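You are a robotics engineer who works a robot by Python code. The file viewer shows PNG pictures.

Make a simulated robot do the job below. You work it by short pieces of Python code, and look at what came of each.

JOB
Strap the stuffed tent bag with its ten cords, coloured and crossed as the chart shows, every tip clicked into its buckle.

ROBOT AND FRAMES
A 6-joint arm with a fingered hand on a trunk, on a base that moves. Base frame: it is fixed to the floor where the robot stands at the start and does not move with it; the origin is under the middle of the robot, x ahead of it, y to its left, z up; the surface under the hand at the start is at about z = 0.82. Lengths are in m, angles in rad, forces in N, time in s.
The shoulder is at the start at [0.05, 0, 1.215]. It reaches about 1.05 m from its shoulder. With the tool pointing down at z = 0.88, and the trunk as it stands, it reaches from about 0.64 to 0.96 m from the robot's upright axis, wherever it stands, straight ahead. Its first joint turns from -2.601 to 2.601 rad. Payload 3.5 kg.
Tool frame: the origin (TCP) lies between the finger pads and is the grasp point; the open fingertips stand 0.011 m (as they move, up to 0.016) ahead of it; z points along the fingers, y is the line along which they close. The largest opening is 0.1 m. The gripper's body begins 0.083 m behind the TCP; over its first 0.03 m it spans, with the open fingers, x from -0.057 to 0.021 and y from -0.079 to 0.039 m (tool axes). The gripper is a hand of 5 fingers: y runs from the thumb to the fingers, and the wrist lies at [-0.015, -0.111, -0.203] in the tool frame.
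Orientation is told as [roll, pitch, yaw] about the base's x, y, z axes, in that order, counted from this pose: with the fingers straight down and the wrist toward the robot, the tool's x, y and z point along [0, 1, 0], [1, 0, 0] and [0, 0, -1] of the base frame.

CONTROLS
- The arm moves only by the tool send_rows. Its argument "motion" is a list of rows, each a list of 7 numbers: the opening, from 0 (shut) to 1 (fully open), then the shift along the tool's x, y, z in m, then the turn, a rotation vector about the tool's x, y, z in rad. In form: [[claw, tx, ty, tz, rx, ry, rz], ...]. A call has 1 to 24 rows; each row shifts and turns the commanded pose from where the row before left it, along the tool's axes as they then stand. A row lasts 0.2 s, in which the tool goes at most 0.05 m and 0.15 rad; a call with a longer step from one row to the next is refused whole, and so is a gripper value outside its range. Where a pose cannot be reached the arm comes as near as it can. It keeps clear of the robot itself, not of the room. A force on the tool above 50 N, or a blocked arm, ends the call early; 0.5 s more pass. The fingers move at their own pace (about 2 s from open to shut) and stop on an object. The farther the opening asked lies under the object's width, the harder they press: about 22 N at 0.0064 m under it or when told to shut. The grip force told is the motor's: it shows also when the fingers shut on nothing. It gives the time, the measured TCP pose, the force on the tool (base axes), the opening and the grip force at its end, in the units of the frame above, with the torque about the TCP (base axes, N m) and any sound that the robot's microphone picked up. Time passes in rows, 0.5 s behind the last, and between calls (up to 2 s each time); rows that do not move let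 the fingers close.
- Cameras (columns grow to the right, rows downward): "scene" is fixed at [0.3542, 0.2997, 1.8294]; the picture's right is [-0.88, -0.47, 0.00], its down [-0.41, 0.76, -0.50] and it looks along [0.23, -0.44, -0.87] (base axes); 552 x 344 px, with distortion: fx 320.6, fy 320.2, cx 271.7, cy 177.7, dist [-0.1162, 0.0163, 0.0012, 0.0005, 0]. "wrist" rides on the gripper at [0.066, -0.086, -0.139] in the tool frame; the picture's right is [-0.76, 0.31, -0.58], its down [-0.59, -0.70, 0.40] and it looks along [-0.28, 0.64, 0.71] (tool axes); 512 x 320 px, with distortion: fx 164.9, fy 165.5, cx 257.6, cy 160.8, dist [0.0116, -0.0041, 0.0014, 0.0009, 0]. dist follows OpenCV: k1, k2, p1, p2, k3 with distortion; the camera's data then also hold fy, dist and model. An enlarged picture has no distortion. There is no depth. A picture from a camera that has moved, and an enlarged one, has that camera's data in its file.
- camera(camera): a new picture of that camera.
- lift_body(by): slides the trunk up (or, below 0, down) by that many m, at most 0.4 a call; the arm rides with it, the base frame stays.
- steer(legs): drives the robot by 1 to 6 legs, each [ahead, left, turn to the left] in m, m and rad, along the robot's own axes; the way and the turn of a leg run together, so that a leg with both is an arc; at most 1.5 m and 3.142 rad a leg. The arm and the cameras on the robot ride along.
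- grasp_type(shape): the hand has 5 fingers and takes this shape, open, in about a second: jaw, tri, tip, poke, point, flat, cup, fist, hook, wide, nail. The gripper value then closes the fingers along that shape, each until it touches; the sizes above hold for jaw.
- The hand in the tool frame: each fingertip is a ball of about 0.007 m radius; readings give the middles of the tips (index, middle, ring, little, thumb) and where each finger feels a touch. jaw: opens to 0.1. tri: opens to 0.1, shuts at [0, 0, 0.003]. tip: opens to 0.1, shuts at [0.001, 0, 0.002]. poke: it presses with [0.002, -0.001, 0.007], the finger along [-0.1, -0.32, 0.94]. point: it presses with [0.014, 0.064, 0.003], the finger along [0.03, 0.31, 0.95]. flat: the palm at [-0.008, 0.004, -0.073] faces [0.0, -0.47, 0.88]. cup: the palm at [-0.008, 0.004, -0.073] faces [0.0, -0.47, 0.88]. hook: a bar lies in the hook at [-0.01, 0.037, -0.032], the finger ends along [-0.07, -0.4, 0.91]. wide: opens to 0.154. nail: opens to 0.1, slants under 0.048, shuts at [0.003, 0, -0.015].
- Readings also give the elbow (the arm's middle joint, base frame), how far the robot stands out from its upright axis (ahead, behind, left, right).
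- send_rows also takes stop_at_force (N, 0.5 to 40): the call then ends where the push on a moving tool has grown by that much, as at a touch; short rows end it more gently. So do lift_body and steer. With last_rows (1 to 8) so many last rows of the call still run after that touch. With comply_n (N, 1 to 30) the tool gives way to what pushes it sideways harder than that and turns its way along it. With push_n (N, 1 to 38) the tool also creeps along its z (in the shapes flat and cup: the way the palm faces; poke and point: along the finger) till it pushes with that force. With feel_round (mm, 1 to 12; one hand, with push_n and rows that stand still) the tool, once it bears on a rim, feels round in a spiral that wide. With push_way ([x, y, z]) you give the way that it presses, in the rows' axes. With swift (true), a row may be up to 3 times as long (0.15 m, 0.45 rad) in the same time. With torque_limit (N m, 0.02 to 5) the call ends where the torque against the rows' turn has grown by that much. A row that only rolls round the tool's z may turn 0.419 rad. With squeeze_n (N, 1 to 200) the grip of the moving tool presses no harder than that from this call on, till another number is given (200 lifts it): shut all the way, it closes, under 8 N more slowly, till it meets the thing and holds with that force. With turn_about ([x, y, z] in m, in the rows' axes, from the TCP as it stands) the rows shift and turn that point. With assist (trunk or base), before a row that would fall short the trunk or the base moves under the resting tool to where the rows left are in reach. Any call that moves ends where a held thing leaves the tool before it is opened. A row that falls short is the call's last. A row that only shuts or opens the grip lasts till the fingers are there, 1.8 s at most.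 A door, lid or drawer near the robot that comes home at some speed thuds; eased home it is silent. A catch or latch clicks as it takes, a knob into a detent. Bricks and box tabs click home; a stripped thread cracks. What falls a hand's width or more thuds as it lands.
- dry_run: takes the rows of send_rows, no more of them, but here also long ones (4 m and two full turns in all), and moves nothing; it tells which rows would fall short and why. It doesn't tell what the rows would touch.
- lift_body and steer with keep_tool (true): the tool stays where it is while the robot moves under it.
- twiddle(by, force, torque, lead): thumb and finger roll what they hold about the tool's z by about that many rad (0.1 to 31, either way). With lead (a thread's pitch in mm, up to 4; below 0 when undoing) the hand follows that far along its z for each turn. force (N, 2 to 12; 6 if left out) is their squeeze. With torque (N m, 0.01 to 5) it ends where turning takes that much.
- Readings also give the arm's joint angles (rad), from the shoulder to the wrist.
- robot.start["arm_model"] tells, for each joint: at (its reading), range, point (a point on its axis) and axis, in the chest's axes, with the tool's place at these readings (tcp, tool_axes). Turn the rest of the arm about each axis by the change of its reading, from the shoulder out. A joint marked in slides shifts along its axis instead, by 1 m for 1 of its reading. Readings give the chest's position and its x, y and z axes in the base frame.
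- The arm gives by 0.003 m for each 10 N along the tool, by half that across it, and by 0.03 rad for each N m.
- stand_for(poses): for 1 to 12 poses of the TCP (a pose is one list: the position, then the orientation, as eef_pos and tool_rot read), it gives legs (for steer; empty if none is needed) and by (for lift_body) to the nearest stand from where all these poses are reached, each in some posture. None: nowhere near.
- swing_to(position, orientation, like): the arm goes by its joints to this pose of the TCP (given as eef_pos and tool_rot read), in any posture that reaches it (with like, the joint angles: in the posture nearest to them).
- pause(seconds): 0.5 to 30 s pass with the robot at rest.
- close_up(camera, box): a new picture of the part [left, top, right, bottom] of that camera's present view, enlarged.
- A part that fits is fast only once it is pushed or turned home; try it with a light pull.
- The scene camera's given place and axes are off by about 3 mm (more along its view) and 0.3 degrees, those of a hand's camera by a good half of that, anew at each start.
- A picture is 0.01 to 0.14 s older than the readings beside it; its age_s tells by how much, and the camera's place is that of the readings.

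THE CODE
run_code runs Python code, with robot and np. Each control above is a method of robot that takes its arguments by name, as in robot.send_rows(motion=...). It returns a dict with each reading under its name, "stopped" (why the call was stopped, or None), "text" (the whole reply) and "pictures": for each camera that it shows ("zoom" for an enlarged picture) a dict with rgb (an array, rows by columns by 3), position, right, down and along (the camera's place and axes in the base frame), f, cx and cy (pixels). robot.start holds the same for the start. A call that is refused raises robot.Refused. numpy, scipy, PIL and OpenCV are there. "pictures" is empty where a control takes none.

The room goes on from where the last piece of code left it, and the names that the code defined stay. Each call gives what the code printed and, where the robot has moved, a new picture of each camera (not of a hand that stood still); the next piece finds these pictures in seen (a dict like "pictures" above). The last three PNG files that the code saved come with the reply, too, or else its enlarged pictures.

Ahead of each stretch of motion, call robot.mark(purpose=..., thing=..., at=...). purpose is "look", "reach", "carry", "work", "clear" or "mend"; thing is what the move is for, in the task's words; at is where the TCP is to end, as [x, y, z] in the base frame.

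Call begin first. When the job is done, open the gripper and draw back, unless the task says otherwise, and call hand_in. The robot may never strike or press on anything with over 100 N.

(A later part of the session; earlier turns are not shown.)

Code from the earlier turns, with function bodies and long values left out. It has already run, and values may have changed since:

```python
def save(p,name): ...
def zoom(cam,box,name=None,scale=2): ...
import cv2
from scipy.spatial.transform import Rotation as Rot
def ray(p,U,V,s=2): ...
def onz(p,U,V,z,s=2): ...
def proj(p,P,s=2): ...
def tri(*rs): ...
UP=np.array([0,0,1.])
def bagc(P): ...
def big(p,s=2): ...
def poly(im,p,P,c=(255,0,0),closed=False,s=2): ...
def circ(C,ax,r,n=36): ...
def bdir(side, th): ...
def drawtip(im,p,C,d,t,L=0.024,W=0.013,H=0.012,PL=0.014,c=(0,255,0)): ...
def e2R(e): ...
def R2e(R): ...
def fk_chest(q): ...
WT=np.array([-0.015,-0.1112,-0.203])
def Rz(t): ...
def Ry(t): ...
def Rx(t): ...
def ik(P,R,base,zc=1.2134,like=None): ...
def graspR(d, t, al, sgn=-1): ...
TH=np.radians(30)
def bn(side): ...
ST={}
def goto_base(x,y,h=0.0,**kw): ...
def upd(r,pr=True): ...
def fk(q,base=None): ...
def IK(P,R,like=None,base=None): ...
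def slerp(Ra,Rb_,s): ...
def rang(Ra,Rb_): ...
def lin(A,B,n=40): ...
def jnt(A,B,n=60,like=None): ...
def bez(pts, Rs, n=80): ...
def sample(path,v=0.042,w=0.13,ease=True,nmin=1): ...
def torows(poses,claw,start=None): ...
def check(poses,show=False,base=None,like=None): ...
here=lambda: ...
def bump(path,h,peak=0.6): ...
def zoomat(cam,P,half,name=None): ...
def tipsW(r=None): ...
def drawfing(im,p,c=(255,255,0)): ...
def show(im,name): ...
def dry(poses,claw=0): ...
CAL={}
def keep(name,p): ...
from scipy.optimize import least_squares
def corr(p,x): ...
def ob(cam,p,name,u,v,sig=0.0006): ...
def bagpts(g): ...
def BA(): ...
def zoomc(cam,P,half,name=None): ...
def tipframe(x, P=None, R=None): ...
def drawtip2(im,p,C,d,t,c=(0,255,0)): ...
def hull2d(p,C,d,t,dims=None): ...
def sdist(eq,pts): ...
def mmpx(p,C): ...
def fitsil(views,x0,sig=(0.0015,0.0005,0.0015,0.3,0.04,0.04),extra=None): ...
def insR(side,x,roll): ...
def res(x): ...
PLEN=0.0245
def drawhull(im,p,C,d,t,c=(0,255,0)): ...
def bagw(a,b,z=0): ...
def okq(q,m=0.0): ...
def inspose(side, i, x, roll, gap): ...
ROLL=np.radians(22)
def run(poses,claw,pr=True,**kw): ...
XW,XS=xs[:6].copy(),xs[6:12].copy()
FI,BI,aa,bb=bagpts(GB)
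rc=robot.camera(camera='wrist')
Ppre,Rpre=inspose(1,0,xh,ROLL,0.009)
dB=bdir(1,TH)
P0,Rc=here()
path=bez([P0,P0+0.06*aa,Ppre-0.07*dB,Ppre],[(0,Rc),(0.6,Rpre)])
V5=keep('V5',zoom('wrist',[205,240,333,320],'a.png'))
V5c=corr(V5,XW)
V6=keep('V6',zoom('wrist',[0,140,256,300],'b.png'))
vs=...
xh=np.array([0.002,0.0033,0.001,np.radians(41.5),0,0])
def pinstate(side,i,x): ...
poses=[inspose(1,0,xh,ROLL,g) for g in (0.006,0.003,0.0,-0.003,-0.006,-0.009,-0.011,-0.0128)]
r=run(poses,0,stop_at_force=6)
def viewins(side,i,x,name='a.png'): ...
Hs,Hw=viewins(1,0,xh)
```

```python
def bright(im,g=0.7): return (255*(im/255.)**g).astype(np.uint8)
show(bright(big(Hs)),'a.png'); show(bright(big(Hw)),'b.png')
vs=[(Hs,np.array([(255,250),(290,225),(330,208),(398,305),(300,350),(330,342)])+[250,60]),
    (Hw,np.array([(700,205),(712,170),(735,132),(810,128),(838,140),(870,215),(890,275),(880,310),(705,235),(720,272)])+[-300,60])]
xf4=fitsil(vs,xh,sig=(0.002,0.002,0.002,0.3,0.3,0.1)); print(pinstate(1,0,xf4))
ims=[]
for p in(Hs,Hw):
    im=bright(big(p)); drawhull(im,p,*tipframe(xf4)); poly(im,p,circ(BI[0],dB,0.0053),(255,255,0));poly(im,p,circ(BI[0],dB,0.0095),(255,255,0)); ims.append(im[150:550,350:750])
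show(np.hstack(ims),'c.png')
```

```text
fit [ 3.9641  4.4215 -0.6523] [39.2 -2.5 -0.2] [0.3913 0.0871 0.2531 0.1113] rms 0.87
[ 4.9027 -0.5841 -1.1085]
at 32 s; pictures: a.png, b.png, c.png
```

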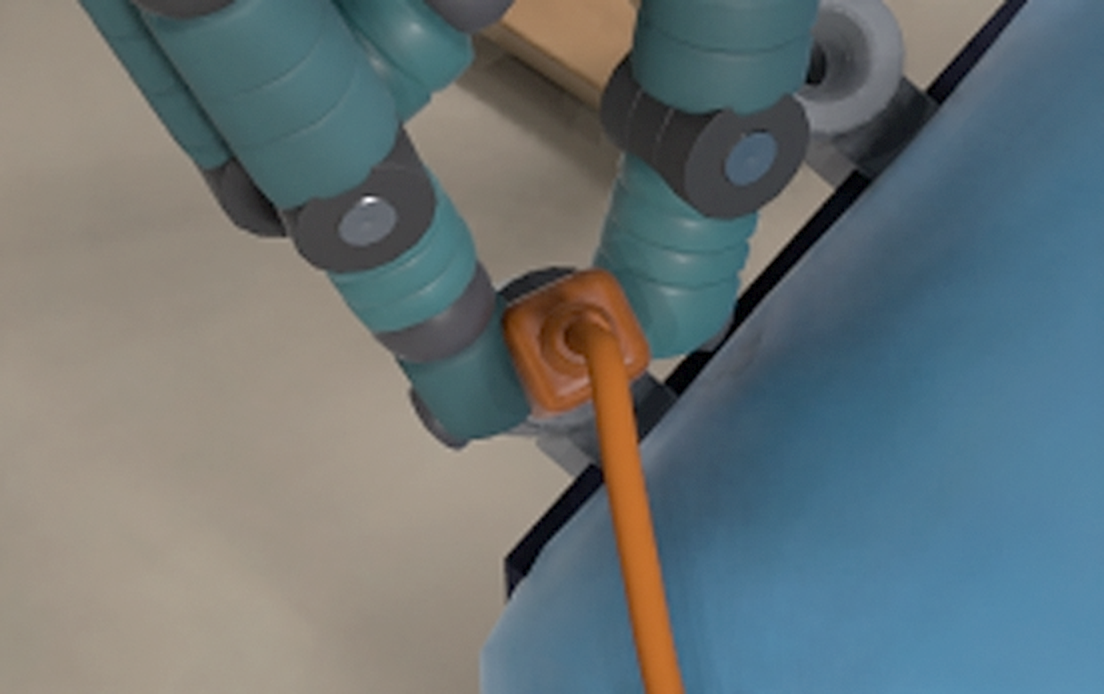

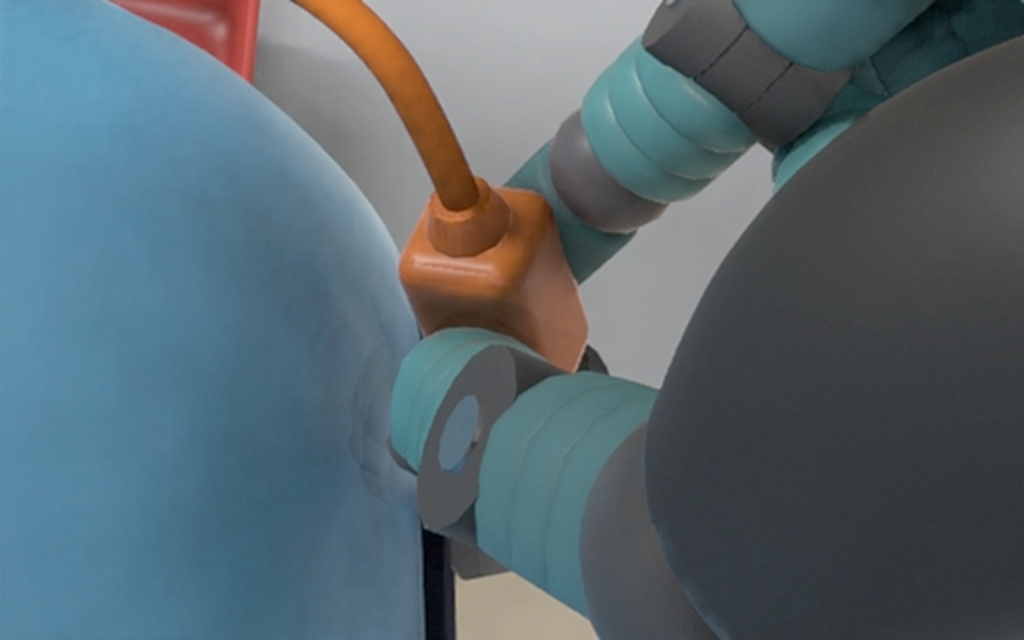

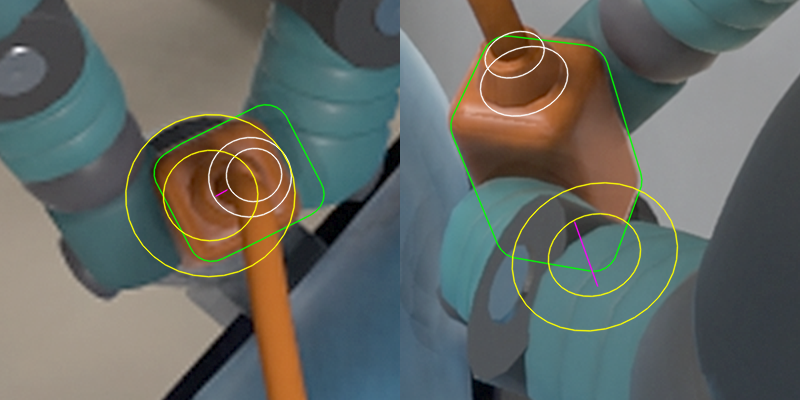

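```python
vs=[(Hs,np.array([(504,315),(540,292),(575,274),(600,269),(615,280),(633,318),(648,358),(638,375),(580,403),(550,412),(535,403),(520,368)])),
    (Hw,np.array([(400,265),(412,232),(430,198),(510,188),(538,194),(552,212),(570,272),(588,330),(581,360),(407,298),(420,330)]))]
xf4=fitsil(vs,xh,sig=(0.003,0.003,0.003,0.3,0.3,0.1)); print(pinstate(1,0,xf4))
C,d,t=tipframe(xf4); print('centre',(C-BI[0])@np.array([dB,bn(1),bb]).T*1000,'axis',d@np.array([dB,bn(1),bb]).T)
ims=[]
for p in(Hs,Hw):
    im=bright(big(p)); drawhull(im,p,*tipframe(xf4)); poly(im,p,circ(BI[0],dB,0.0053),(255,255,0));poly(im,p,circ(BI[0],dB,0.0095),(255,255,0)); ims.append(im[150:550,350:750])
show(np.hstack(ims),'c.png')
```

```text
fit [2.8759 5.1693 0.8976] [38.5 -8.8 -0.8] [0.8904 0.1073 0.6672 0.4296] rms 0.87
[ 6.4637 -1.4615 -2.8702]
centre [-17.7161  -1.1912   1.0688] axis [ 0.9869 -0.011  -0.1608]
at 32 s; pictures: c.png
```

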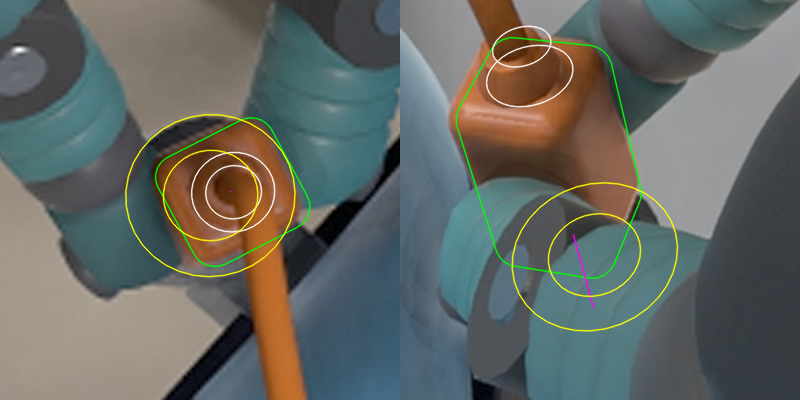

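```python
P0,Rc=here()
poses=[(P0-bb*0.001+dB*0.0005,Rc),(P0-bb*0.002+dB*0.001+bn(1)*0.0005,Rc)]+[(P0-bb*0.002+bn(1)*0.0005+dB*s,Rc) for s in (0.003,0.005,0.007,0.009)]
r=run(poses,0,stop_at_force=12); print(pinstate(1,0,xh),'F',np.array(r['ft_force'])@np.array([dB,bn(1),bb]).T)
Hs,Hw=viewins(1,0,xh)
```

```text
t 33.3 P [0.8034, 0.0858, 0.9815] rot [0.358, -0.192, 1.137] F [-7.6, 1.6, 10.3] w 0.0066 ff 21.9 q [0.276, 0.904, -1.517, -1.197] base [ 0.026 -0.023  0.   ] stop None {'touch': [[0.001, 0.0098, 0.0037], None, None, None, [0.0006, -0.0043, 0.0027]], 'heard': 'snap'}
  NOTE ['heard: snap']
  err mm [-2.9  1.   2.8] rad 0.0036
[12.5351 -2.1309 -2.0719] F [-12.7798  -1.5353   0.8543]
at 34 s; pictures: scene, wrist, a.png
```

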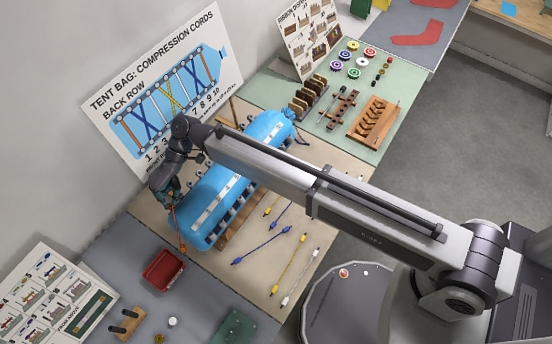

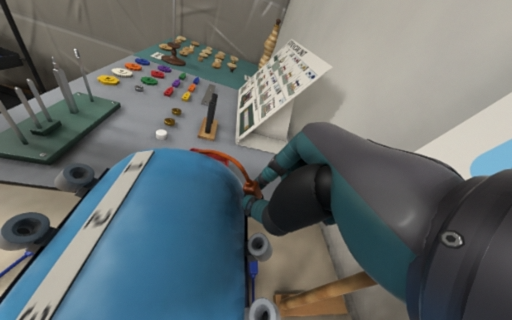

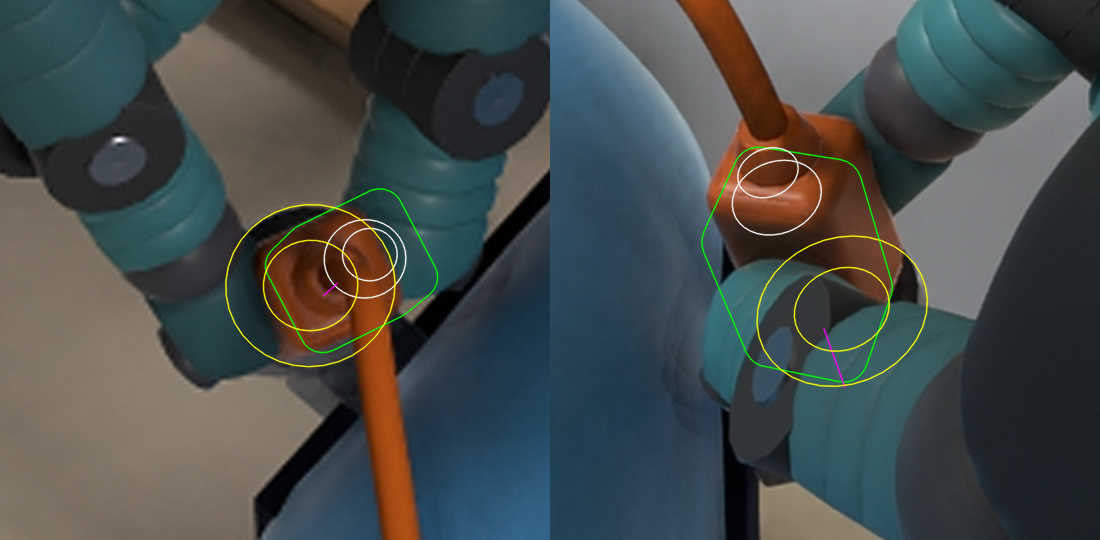

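```python
P0,Rc=here()
robot.mark(purpose='work',thing='light pull on orange tip in back buckle 1',at=[float(v) for v in P0-dB*0.004])
r=run([(P0-dB*s,Rc) for s in(0.003,0.006,0.008,0.008,0.008)],0); print(pinstate(1,0,xh),'F',np.array(r['mean force'])@np.array([dB,bn(1),bb]).T)
Hs,Hw=viewins(1,0,xh)
Zp=zoomc('scene',bagw(0,0.25,0.97),26,'b.png')
```

```text
t 35.0 P [0.8024, 0.086, 0.9839] rot [0.357, -0.187, 1.134] F [-3.0, -0.9, -4.1] w 0.0062 ff 21.8 q [0.271, 0.899, -1.515, -1.192] base [ 0.027 -0.024  0.   ] stop None {'touch': [[0.0006, 0.0089, 0.0036], None, None, None, [-0.0009, -0.0059, 0.0031]]}
  err mm [ 3.  -0.2 -4.5] rad 0.006
[ 9.9718 -1.826  -2.1108] F [ 2.3593 -3.8736  0.049 ]
at 35 s; pictures: scene, wrist, a.png, b.png
```

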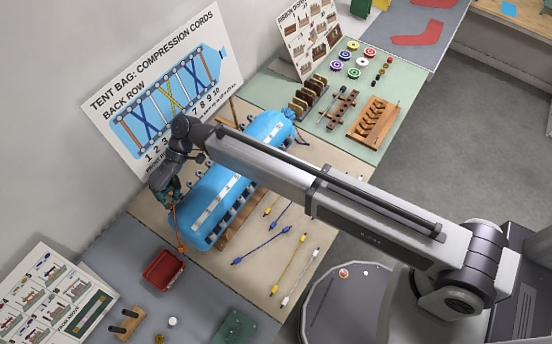

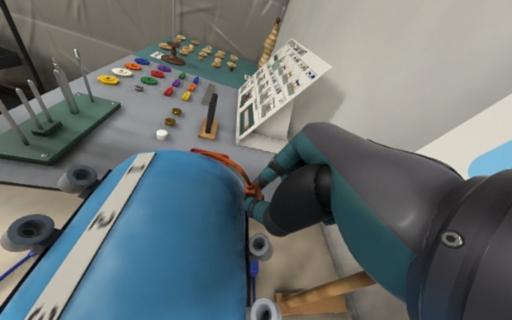

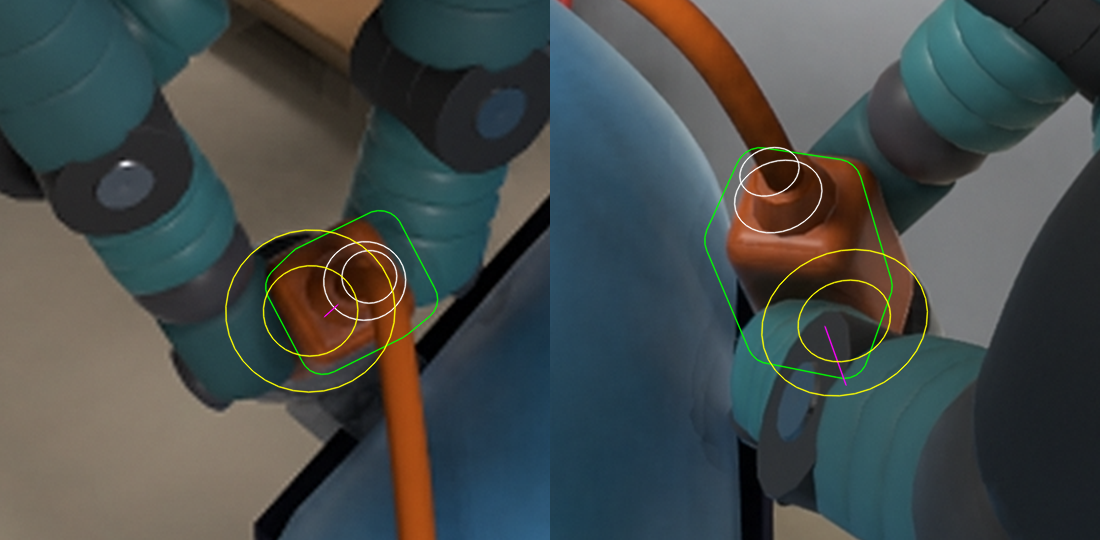

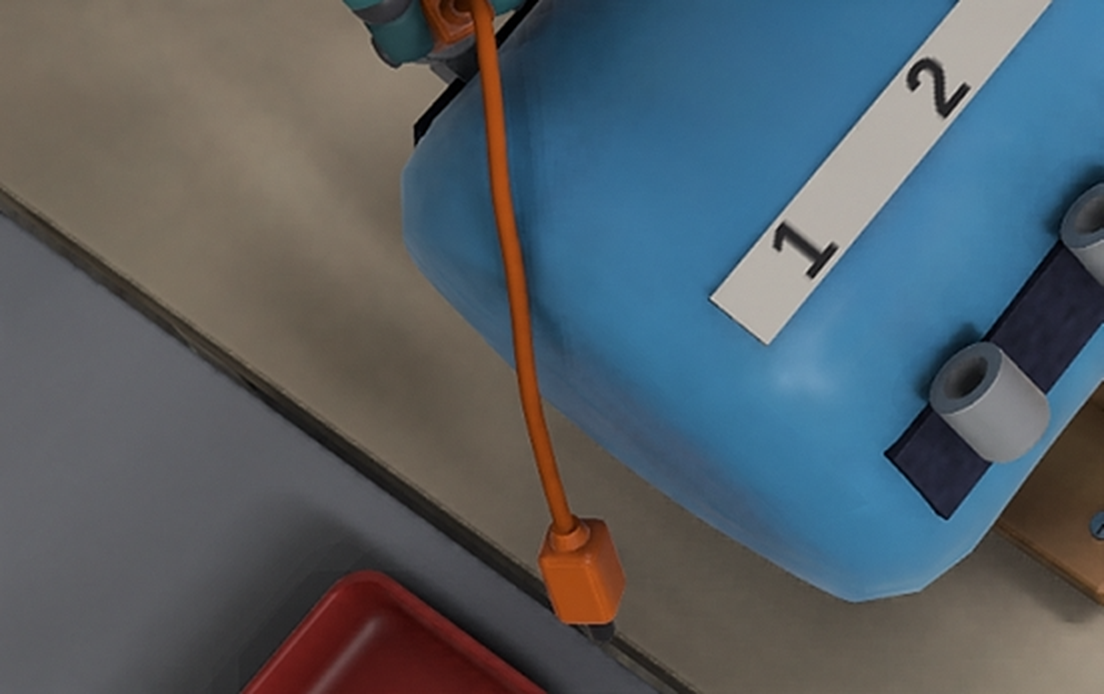

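```python
for z in(0.9,0.93,0.96): print(bagc(onz(Zp,583,580,z)))
def opening(w): return w/0.1
robot.mark(purpose='clear',thing='orange tip in back buckle 1',at=[float(v) for v in ST['P']-ST['R'][:,2]*0.03])
r=upd(robot.send_rows(motion=[[0.27,0,0,0,0,0,0]])); print(r['fingertips'])
dF=bdir(-1,TH); Rfront=graspR(dF,bn(-1),np.radians(45),+1); print(R2e(Rfront))
P0,Rc=here(); Ph=bagw(-0.045,0.275,1.02)
robot.mark(purpose='reach',thing='free tip of the orange cord',at=[float(v) for v in Ph])
path=bez([P0,P0-Rc[:,2]*0.07,bagw(0.03,0.23,1.12),Ph+[0,0,0.04],Ph],[(0.2,Rc),(1,Rfront)])
poses=sample(path,v=0.03)
if check(poses) and 'every' in dry(poses):
    r=run(poses,[0.27,0.27]+[0.38]*(len(poses)-2))
    Zp=zoomc('scene',bagw(0,0.26,0.96),30,'a.png')
```

```text
[-0.008   0.2819  0.9   ]
[-0.0205  0.2847  0.93  ]
[-0.033   0.2875  0.96  ]
t 37.5 P [0.8037, 0.0851, 0.9836] rot [0.355, -0.187, 1.136] F [1.8, -1.4, 1.1] w 0.025 ff 0.0 q [0.271, 0.899, -1.517, -1.194] base [ 0.027 -0.024  0.   ] stop None {'touch': [None, None, None, None, [0.0027, -0.0232, 0.0119]]}
[[0.0003, 0.0206, 0.0046], [-0.0093, -0.0122, -0.0326], [-0.0245, -0.017, -0.0432], [-0.0332, -0.0157, -0.0497], [-0.0013, -0.0213, 0.0031]]
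[-0.2618 -0.      1.4735]
n 10 bad [] min [ 1.494  0.098  0.604 -1.553 -1.518] max [ 1.638  0.273  0.899 -1.221 -1.156] maxstep 0.08
t 40.0 P [0.6922, 0.1715, 1.0212] rot [-0.265, -0.006, 1.473] F [1.0, 1.2, 0.0] w 0.031 ff 0.1 q [0.098, 0.607, -1.218, -1.518] base [ 0.026 -0.023  0.   ] stop None {}
  err mm [-2.3  0.7  1.2] rad 0.0068
at 41 s; pictures: scene, wrist, a.png
```

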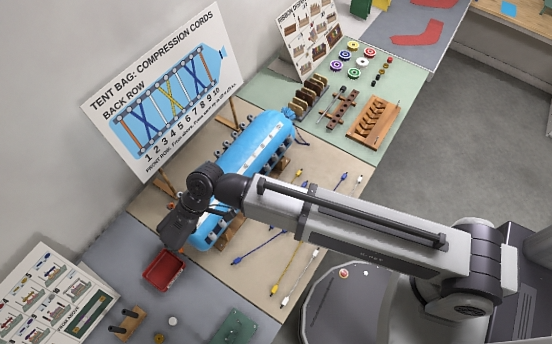

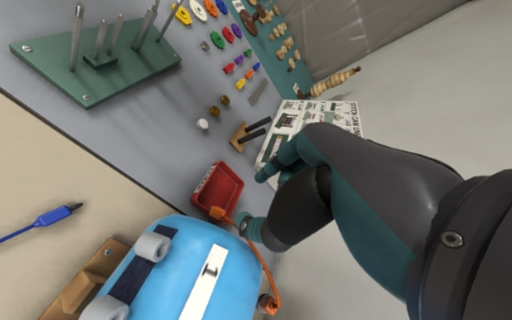

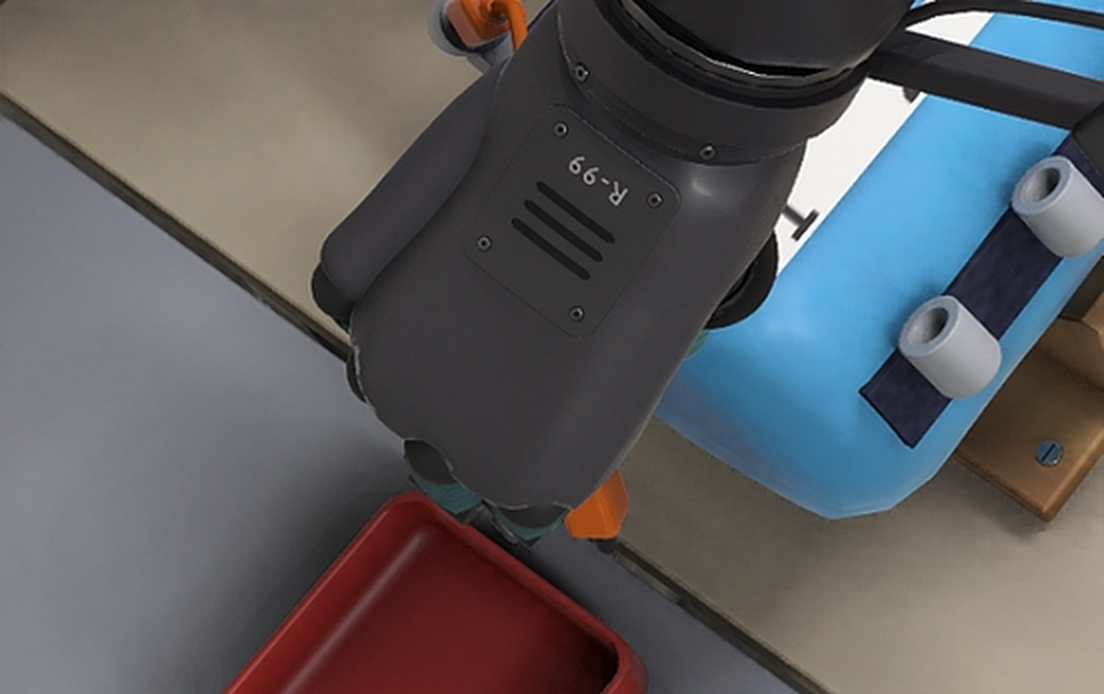

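```python
Tw=corr(zoom('wrist',[190,192,254,232],'a.png'),XW)
Ts=zoomc('scene',onz(Zp,597,520,0.95),10,'b.png')
Tw2=corr(zoom('wrist',[190,200,320,320],'c.png'),XW)
```

```text
at 44 s; pictures: a.png, b.png, c.png
```

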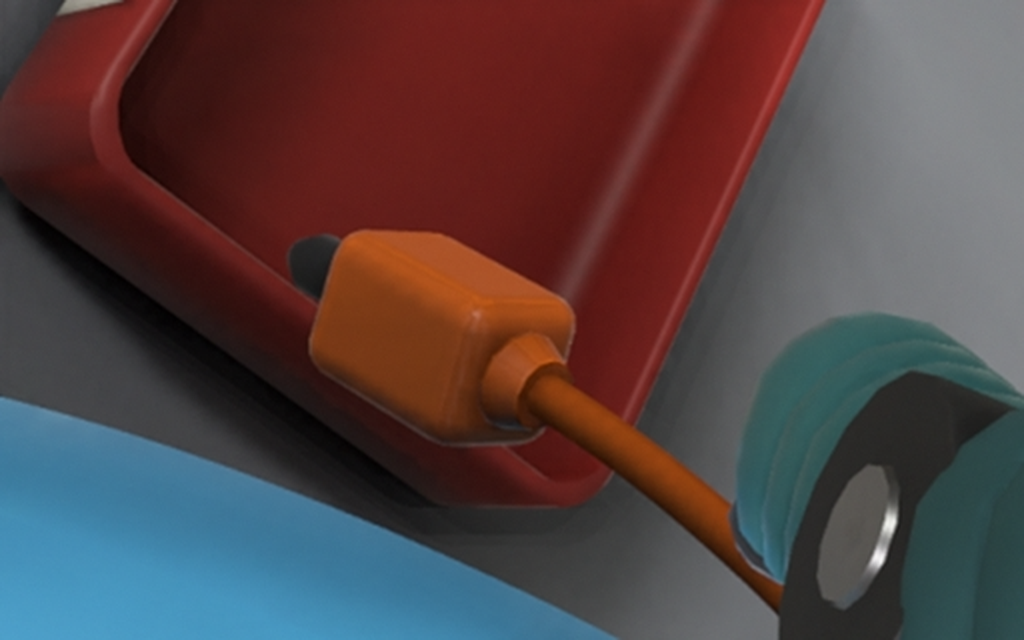

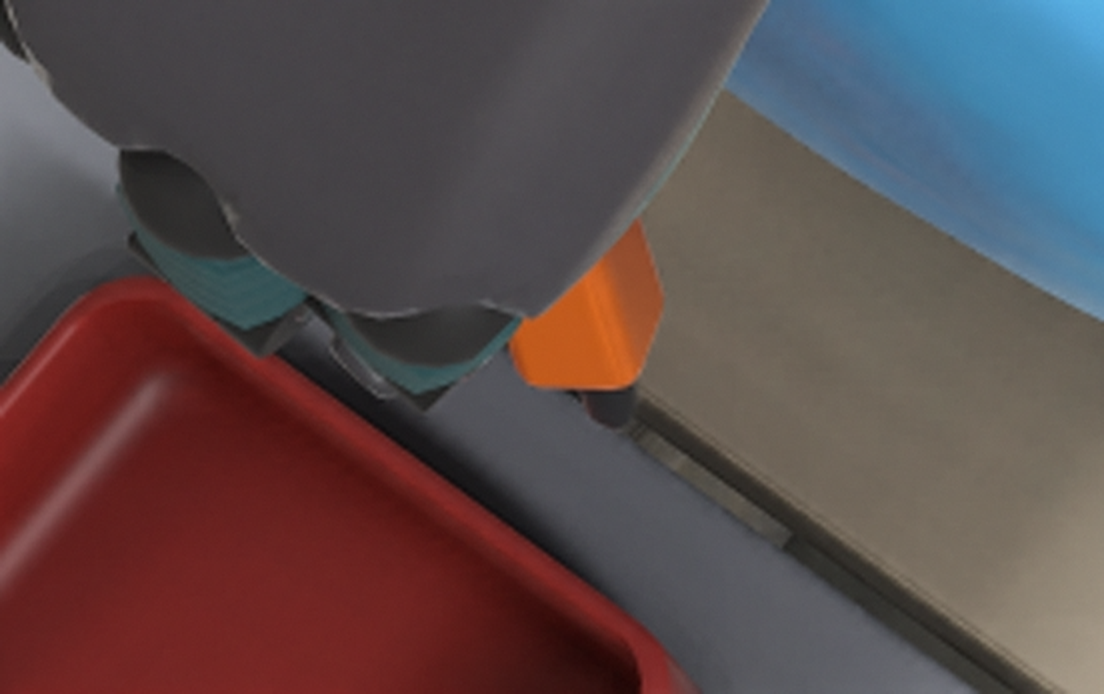

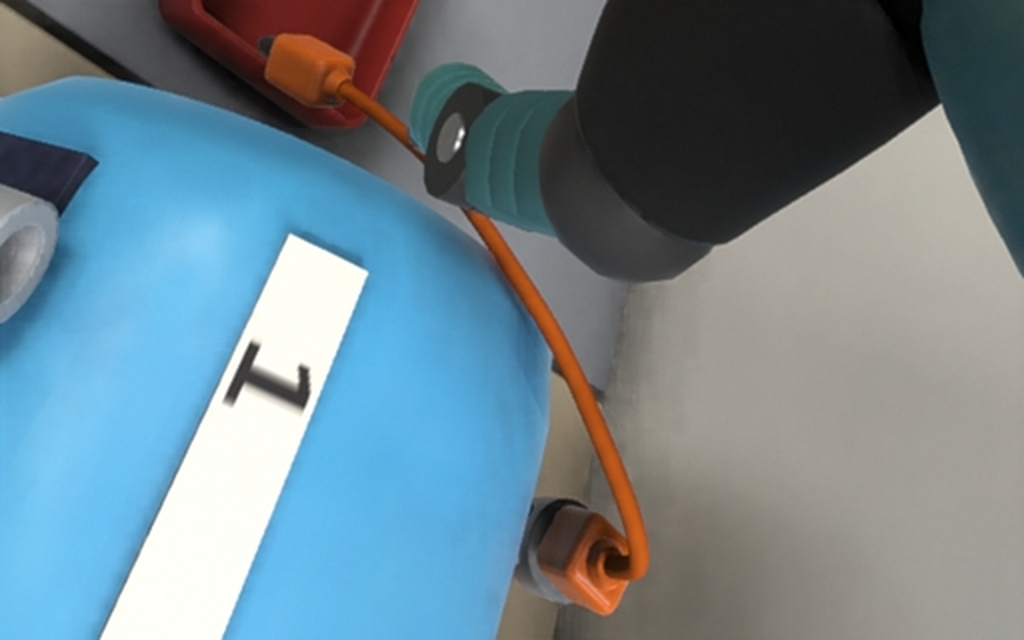

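```python
def fitworld(views,feats,C0,d0,t0,prior=(0.01,1.0),off=0.0006):
    t0=t0-d0*(t0@d0); t0/=np.linalg.norm(t0); n=len(views)
    def pose(x): Q=Rot.from_rotvec(x[3:6]).as_matrix(); return C0+x[:3],Q@d0,Q@t0
    def res(x):
        C,d,t=pose(x); out=[]
        for i,(p,pts) in enumerate(views):
            m=mmpx(p,C); o=x[6+2*i:8+2*i]/m
            if len(pts):
                _,eq=hull2d(p,C,d,t); out+=list(sdist(eq,np.array(pts,float)+o)*m/0.00025)
            for (j,s_,uv) in feats:
                if j==i: out+=list((proj(p,C+d*s_)-np.array(uv)-o)*m/0.0005)
        return np.r_[out,x[:3]/prior[0],x[3:6]/prior[1],x[6:]/off]
    best=None
    for ro in(0,0.5,-0.5):
        s=least_squares(res,np.r_[0,0,0,d0*ro,np.zeros(2*n)],x_scale=[1e-3]*3+[0.05]*3+[1e-3]*2*n,loss='soft_l1')
        if best is None or s.cost<best.cost-0.01: best=s
    C,d,t=pose(best.x); B=np.array([aa,bb,UP]).T
    print('C',bagc(C),'d',d@B,'t',t@B,'off',best.x[6:]*1000,'rms',np.sqrt(np.mean(best.fun**2)).round(2)); return C,d,t
def showfit(ps,T,name='a.png',hw=220):
    ims=[]
    for p in ps:
        im=bright(big(p),0.85); drawhull(im,p,*T); u,v=proj(p,T[0]).astype(int); im=cv2.copyMakeBorder(im,hw,hw,hw,hw,cv2.BORDER_CONSTANT); ims.append(im[v:v+2*hw,u:u+2*hw])
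    show(np.hstack(ims),name)
C0=tri(ray(Tw,440,335),ray(Ts,585,300))[0]; e0=tri(ray(Tw,300,258),ray(Ts,612,420))[0]; d0=(e0-C0)/np.linalg.norm(e0-C0)
T=fitworld([(Tw,[(345,238),(365,231),(430,232),(445,236),(500,266),(565,300),(576,325),(567,358),(535,438),(490,445),(445,442),(380,406),(316,365),(310,348),(325,292)]),
 (Ts,[(511,345),(522,375),(535,387),(585,390),(628,388),(648,345),(663,305),(660,280),(640,220)])],[(0,-0.016,(546,392)),(1,0.0235,(612,418))],C0,d0,-aa+UP)
showfit([Tw,Ts],T)
def faces(T,ref):
    C,d,t=T; y=np.cross(d,t); return max([t,y,-t,-y],key=lambda v:v@ref)
for a_ in(45,):
  C,d,t=T; y=np.cross(d,t)
  for tt in(t,y,-t,-y):
    R=graspR(d,tt,np.radians(a_),+1); print((tt@np.array([aa,bb,UP]).T).round(2),'wrist',bagc(C+R@WT),'y',R[:,1]@np.array([aa,bb,UP]).T,IK(C,R)[3:])
```

```text
C [-0.0129  0.2829  0.917 ] d [-0.227   0.2899 -0.9297] t [-0.8628 -0.5026  0.054 ] off [0.9525 0.4214 0.7893 0.5244] rms 0.62
[-0.86 -0.5   0.05] wrist [-0.0423  0.0808  1.027 ] y [-0.4516  0.8145  0.3643] [ 0.153   1.2895 -1.2989 -2.518 ]
[-0.45  0.81  0.36] wrist [-0.1338  0.2906  1.1147] y [ 0.8628  0.5026 -0.054 ] [ 0.1049 -0.4248 -0.7975  0.0129]
[ 0.86  0.5  -0.05] wrist [0.0866 0.3956 1.0936] y [ 0.4516 -0.8145 -0.3643] [ 0.3492 -0.4561 -2.0624  1.0189]
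[ 0.45 -0.81 -0.36] wrist [0.1781 0.1858 1.0059] y [-0.8628 -0.5026  0.054 ] [ 0.3838  0.7984 -2.3881  2.6841]
at 44 s; pictures: a.png
```

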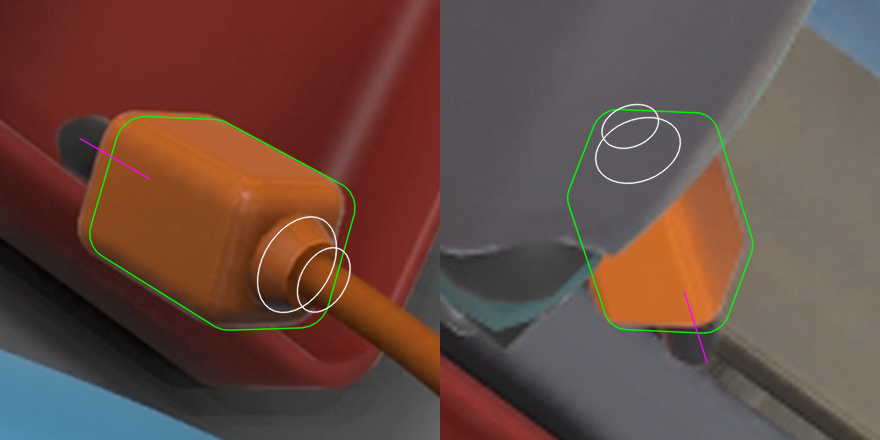

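```python
GP=np.array([0.0007,0.0018,0.0028])   # where the block's centre should lie in the tool frame
C,d,t=T; tt=faces(T,bb); AF=np.radians(40); Rg=graspR(d,tt,AF,+1); Pg=C-Rg@GP
P0,Rc=here(); zt=Rg[:,2]
path=bez([P0,bagw(-0.04,0.32,1.0),Pg-zt*0.06,Pg-zt*0.025],[(0,Rc),(0.8,Rg)])
poses=sample(path,v=0.025,ease=False)+[(Pg-zt*s,Rg) for s in(0.013,0.005,0.001,0)]
robot.mark(purpose='reach',thing='free tip of the orange cord',at=[float(v) for v in Pg])
if check(poses) and 'every' in dry(poses):
    r=run(poses,0.36)
    Hw=zoomc('wrist',C,32); im=bright(big(Hw),0.85); drawhull(im,Hw,*T); drawfing(im,Hw); show(im,'a.png'); print(ST['R'].T@(C-ST['P']))
```

```text
n 13 bad [] min [ 1.391  0.074 -0.545 -1.106 -1.379] max [ 1.571  0.103  0.526 -0.808  0.068] maxstep 0.22
t 47.6 P [0.7268, 0.1749, 0.9206] rot [-0.501, 0.057, 0.432] F [0.7, 0.7, 0.9] w 0.0304 ff 0.0 q [0.106, -0.541, -0.813, 0.061] base [ 0.026 -0.023  0.   ] stop None {}
  err mm [ 1.3 -0.6  0.7] rad 0.004
[0.0021 0.0009 0.0029]
at 48 s; pictures: scene, wrist, a.png
```

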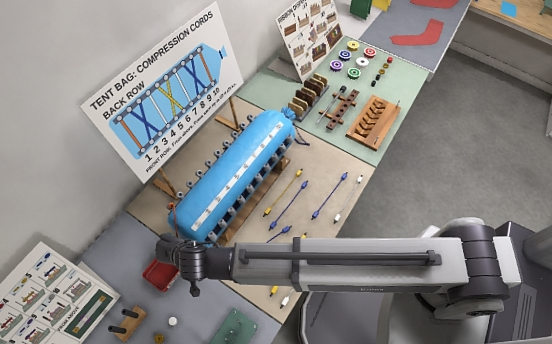

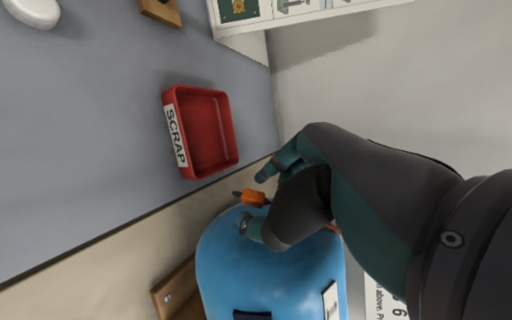

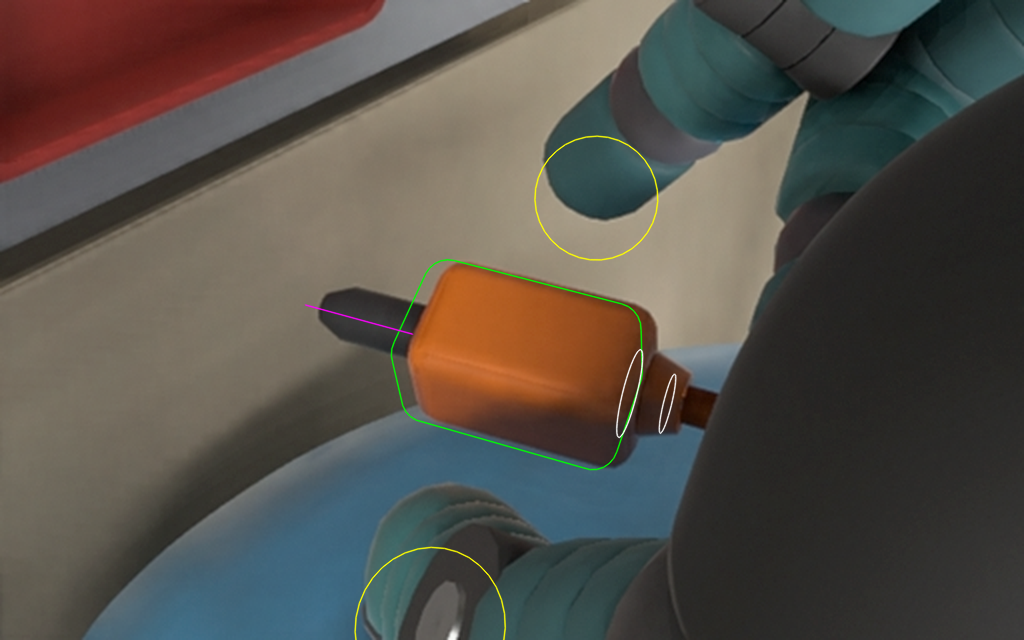

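```python
r=upd(robot.send_rows(motion=[[0,0,0,0,0,0,0]])); print(r['fingertips'])
def tipframe(x,P=None,R=None):
    # x: centre (tool), alpha (over 90 deg: pin on the +x side), yaw, roll of the block
    P=ST['P'] if P is None else P; R=ST['R'] if R is None else R
    d=np.array([-np.cos(x[3]),0,np.sin(x[3])]); t=np.array([-np.sin(x[3]),0,-np.cos(x[3])])
    if x[3]>np.pi/2: t=-t
    Q=Rot.from_rotvec(t*x[4]).as_matrix()@Rot.from_rotvec(d*x[5]).as_matrix()
    return P+R@x[:3],R@Q@d,R@Q@t
xh=np.array([0.0007,0.003,0.002,np.pi-AF,0,0])
Hw=zoomc('wrist',ST['P'],32); im=bright(big(Hw),0.85); drawhull(im,Hw,*tipframe(xh)); show(im,'a.png')
```

```text
t 50.1 P [0.7268, 0.1756, 0.919] rot [-0.501, 0.057, 0.432] F [-0.8, -0.4, 0.2] w 0.0178 ff 22.2 q [0.106, -0.539, -0.812, 0.059] base [ 0.026 -0.023  0.   ] stop None {'touch': [[0.0007, 0.0092, 0.0024], None, None, None, [0.0005, -0.0043, 0.0014]]}
[[0.0007, 0.0131, 0.0021], [-0.0081, -0.0156, -0.0472], [-0.0231, -0.0204, -0.0542], [-0.032, -0.0177, -0.0621], [0.0011, -0.0098, 0.0012]]
at 50 s; pictures: scene, wrist, a.png
```

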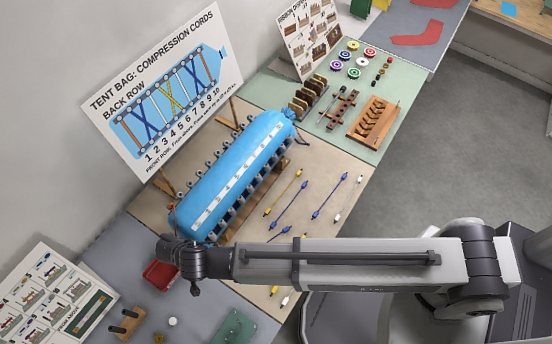

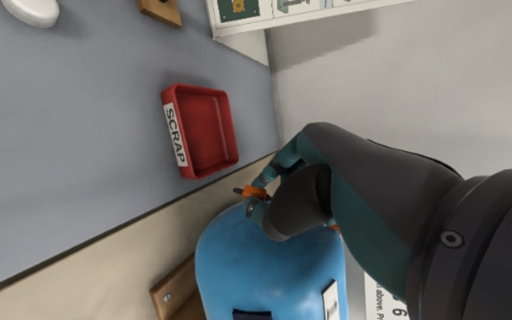

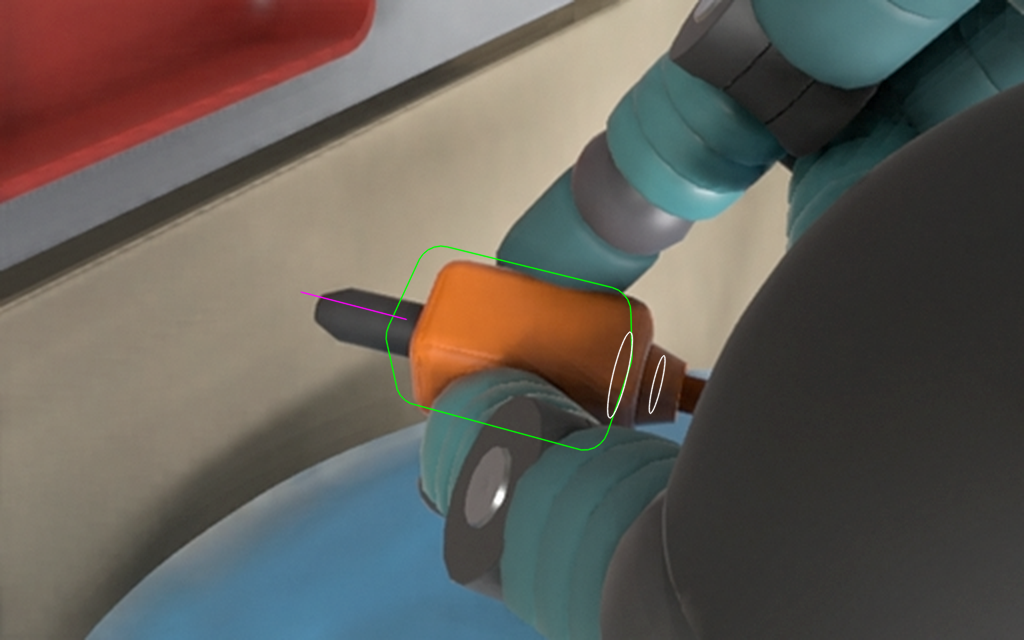

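```python
xh=np.array([-0.0012,0.0022,0.0008,np.pi-AF,0,0]); RF=np.radians(20)
Ppre,Rpre=inspose(-1,0,xh,RF,0.008); P0,Rc=here()
robot.mark(purpose='carry',thing='orange cord, second tip to front buckle 1',at=[float(v) for v in Ppre])
path=bez([P0,bagw(-0.025,0.295,0.98),bagw(-0.04,0.275,1.045),Ppre-dF*0.035,Ppre],[(0.05,Rc),(0.85,Rpre)])
poses=sample(path,v=0.02)
anchor=BI[0]-dB*0.028
print([round(np.linalg.norm(P+R@(xh[:3]-0.016*tipframe(xh,np.zeros(3),np.eye(3))[1])-anchor),3) for P,R in poses])
def viewfront(i,x,name='a.png',side=-1):
    d=bdir(side,TH); M=(BI if side>0 else FI)[i]
    Hw=zoomc('wrist',ST['P']+ST['R']@x[:3]+d*0.012,32)
    im=bright(big(Hw),0.85); drawhull(im,Hw,*tipframe(x)); poly(im,Hw,circ(M,d,0.0053),(255,255,0)); poly(im,Hw,circ(M,d,0.0095),(255,255,0)); show(im,name); return Hw
if check(poses) and 'every' in dry(poses):
    r=run(poses,0); print(pinstate(-1,0,xh)); Hw=viewfront(0,xh)
    Zp=zoomc('scene',bagw(-0.02,0.207,1.0),26,'b.png')
```

```text
[np.float64(0.117), np.float64(0.113), np.float64(0.11), np.float64(0.109), np.float64(0.11), np.float64(0.11), np.float64(0.111), np.float64(0.112), np.float64(0.115), np.float64(0.118), np.float64(0.12)]
n 11 bad [] min [ 1.405  0.035 -0.539 -1.07  -1.247] max [ 1.599  0.102  0.284 -0.822  0.057] maxstep 0.19
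t 52.7 P [0.6677, 0.1024, 1.002] rot [-0.375, 0.173, 1.167] F [0.0, -0.4, -0.6] w 0.0178 ff 22.3 q [0.037, 0.279, -1.049, -1.241] base [ 0.026 -0.023  0.   ] stop None {'touch': [[0.0011, 0.009, 0.0018], None, None, None, [0.001, -0.0051, 0.0016]]}
  err mm [-1.  -1.   0.6] rad 0.0018
[-8.0539  1.1139 -1.0789]
at 53 s; pictures: scene, wrist, a.png, b.png
```

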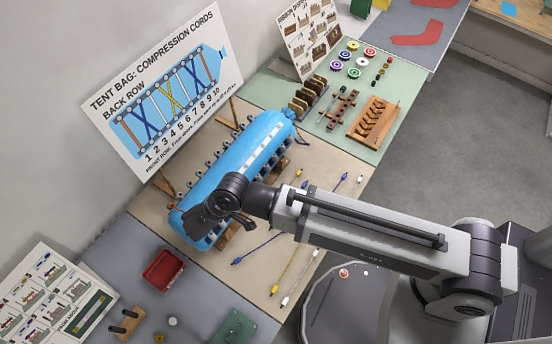

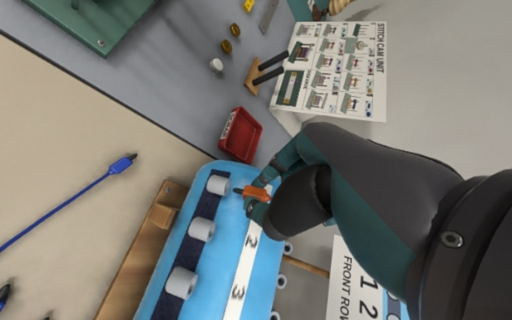

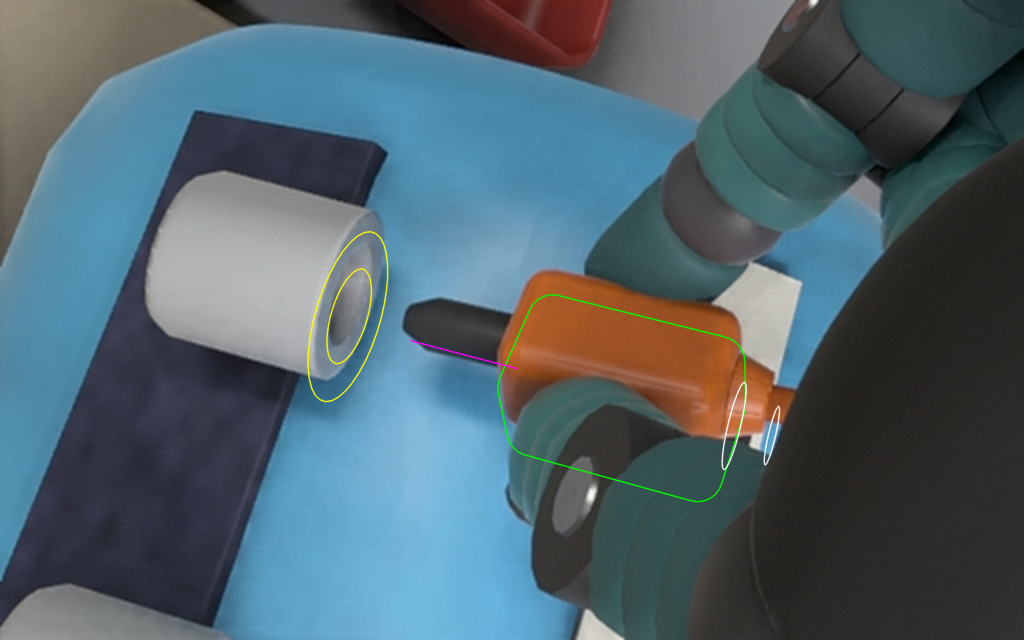

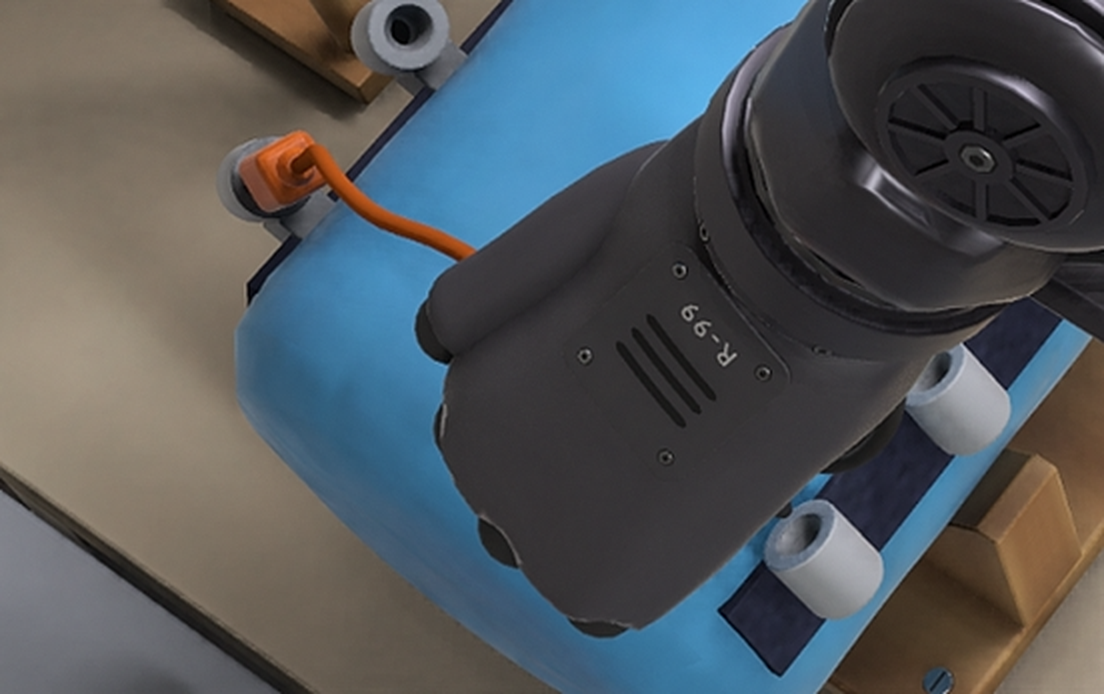

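```python
def camR(p): return np.stack([p['right'],p['down'],p['along']],1)
pw=robot.start['pictures']['wrist']; Rs_=e2R(robot.start['tool_rot']); 
print('mount',Rs_.T@(pw['position']-np.array(robot.start['eef_pos'])))
for k,(p,P,R) in CAL.items(): print(k,R.T@(p['position']-P),Rot.from_matrix(R.T@camR(p)).as_rotvec())
pn=robot.camera(camera='wrist')['pictures']['wrist']; print('now',ST['R'].T@(pn['position']-ST['P']),Rot.from_matrix(ST['R'].T@camR(pn)).as_rotvec())
C,d,t=tipframe(xh); print(proj(Zp,C+d*PLEN),proj(Zp,FI[0]))
```

```text
mount [ 0.0649 -0.0842 -0.1389]
V1 [ 0.0644 -0.0861 -0.1375] [-0.6548  0.7948  2.4266]
V2 [ 0.0644 -0.0861 -0.1375] [-0.6548  0.7948  2.4266]
V3 [ 0.0644 -0.0861 -0.1375] [-0.6548  0.7948  2.4266]
Wp3 [ 0.0644 -0.0861 -0.1375] [-0.6548  0.7948  2.4266]
V4 [ 0.066  -0.0851 -0.1397] [-0.6558  0.7962  2.4213]
V5 [ 0.0651 -0.0862 -0.1392] [-0.6554  0.794   2.4238]
V6 [ 0.0651 -0.0862 -0.1392] [-0.6554  0.794   2.4238]
now [ 0.065  -0.084  -0.1387] [-0.6546  0.794   2.4273]
[788.9171 511.4872] [802.4514 534.6673]
at 53 s; pictures: none, as the robot has not moved
```

```python
VF1=keep('VF1',{k:v for k,v in zoomat('wrist',ST['P']+ST['R']@xh[:3]+dF*0.012,32).items()})
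robot.mark(purpose='work',thing='press orange tip into front buckle 1',at=[float(v) for v in inspose(-1,0,xh,RF,-0.0125)[0]])
poses=[inspose(-1,0,xh,RF,g) for g in (0.005,0.002,-0.001,-0.004,-0.007,-0.010,-0.013,-0.0155,-0.0165)]
r=run(poses,0,stop_at_force=14); print(pinstate(-1,0,xh),'F',np.array(r['ft_force'])@np.array([dF,bn(-1),bb]).T)
Hw=viewfront(0,xh)
```

```text
t 55.4 P [0.6597, 0.1056, 0.9859] rot [-0.38, 0.17, 1.162] F [0.6, -0.3, -0.5] w 0.0171 ff 22.3 q [0.028, 0.279, -1.009, -1.241] base [ 0.026 -0.023  0.   ] stop stopped in row 9: the force on the tool changed by as much as was asked; the commanded pose now lies on the row's line, as far along as the tool got {'touch': [[0.0011, 0.008, 0.0025], None, None, None, [-0.0003, -0.0057, 0.0018]]}
  NOTE ["stopped in row 9: the force on the tool changed by as much as was asked; the commanded pose now lies on the row's line, as far along as the tool got"]
  err mm [3.2 1.  5.7] rad 0.0072
[10.0085  0.0888  1.4011] F [ 0.1199 -0.7924 -0.2403]
at 55 s; pictures: scene, wrist, a.png
```

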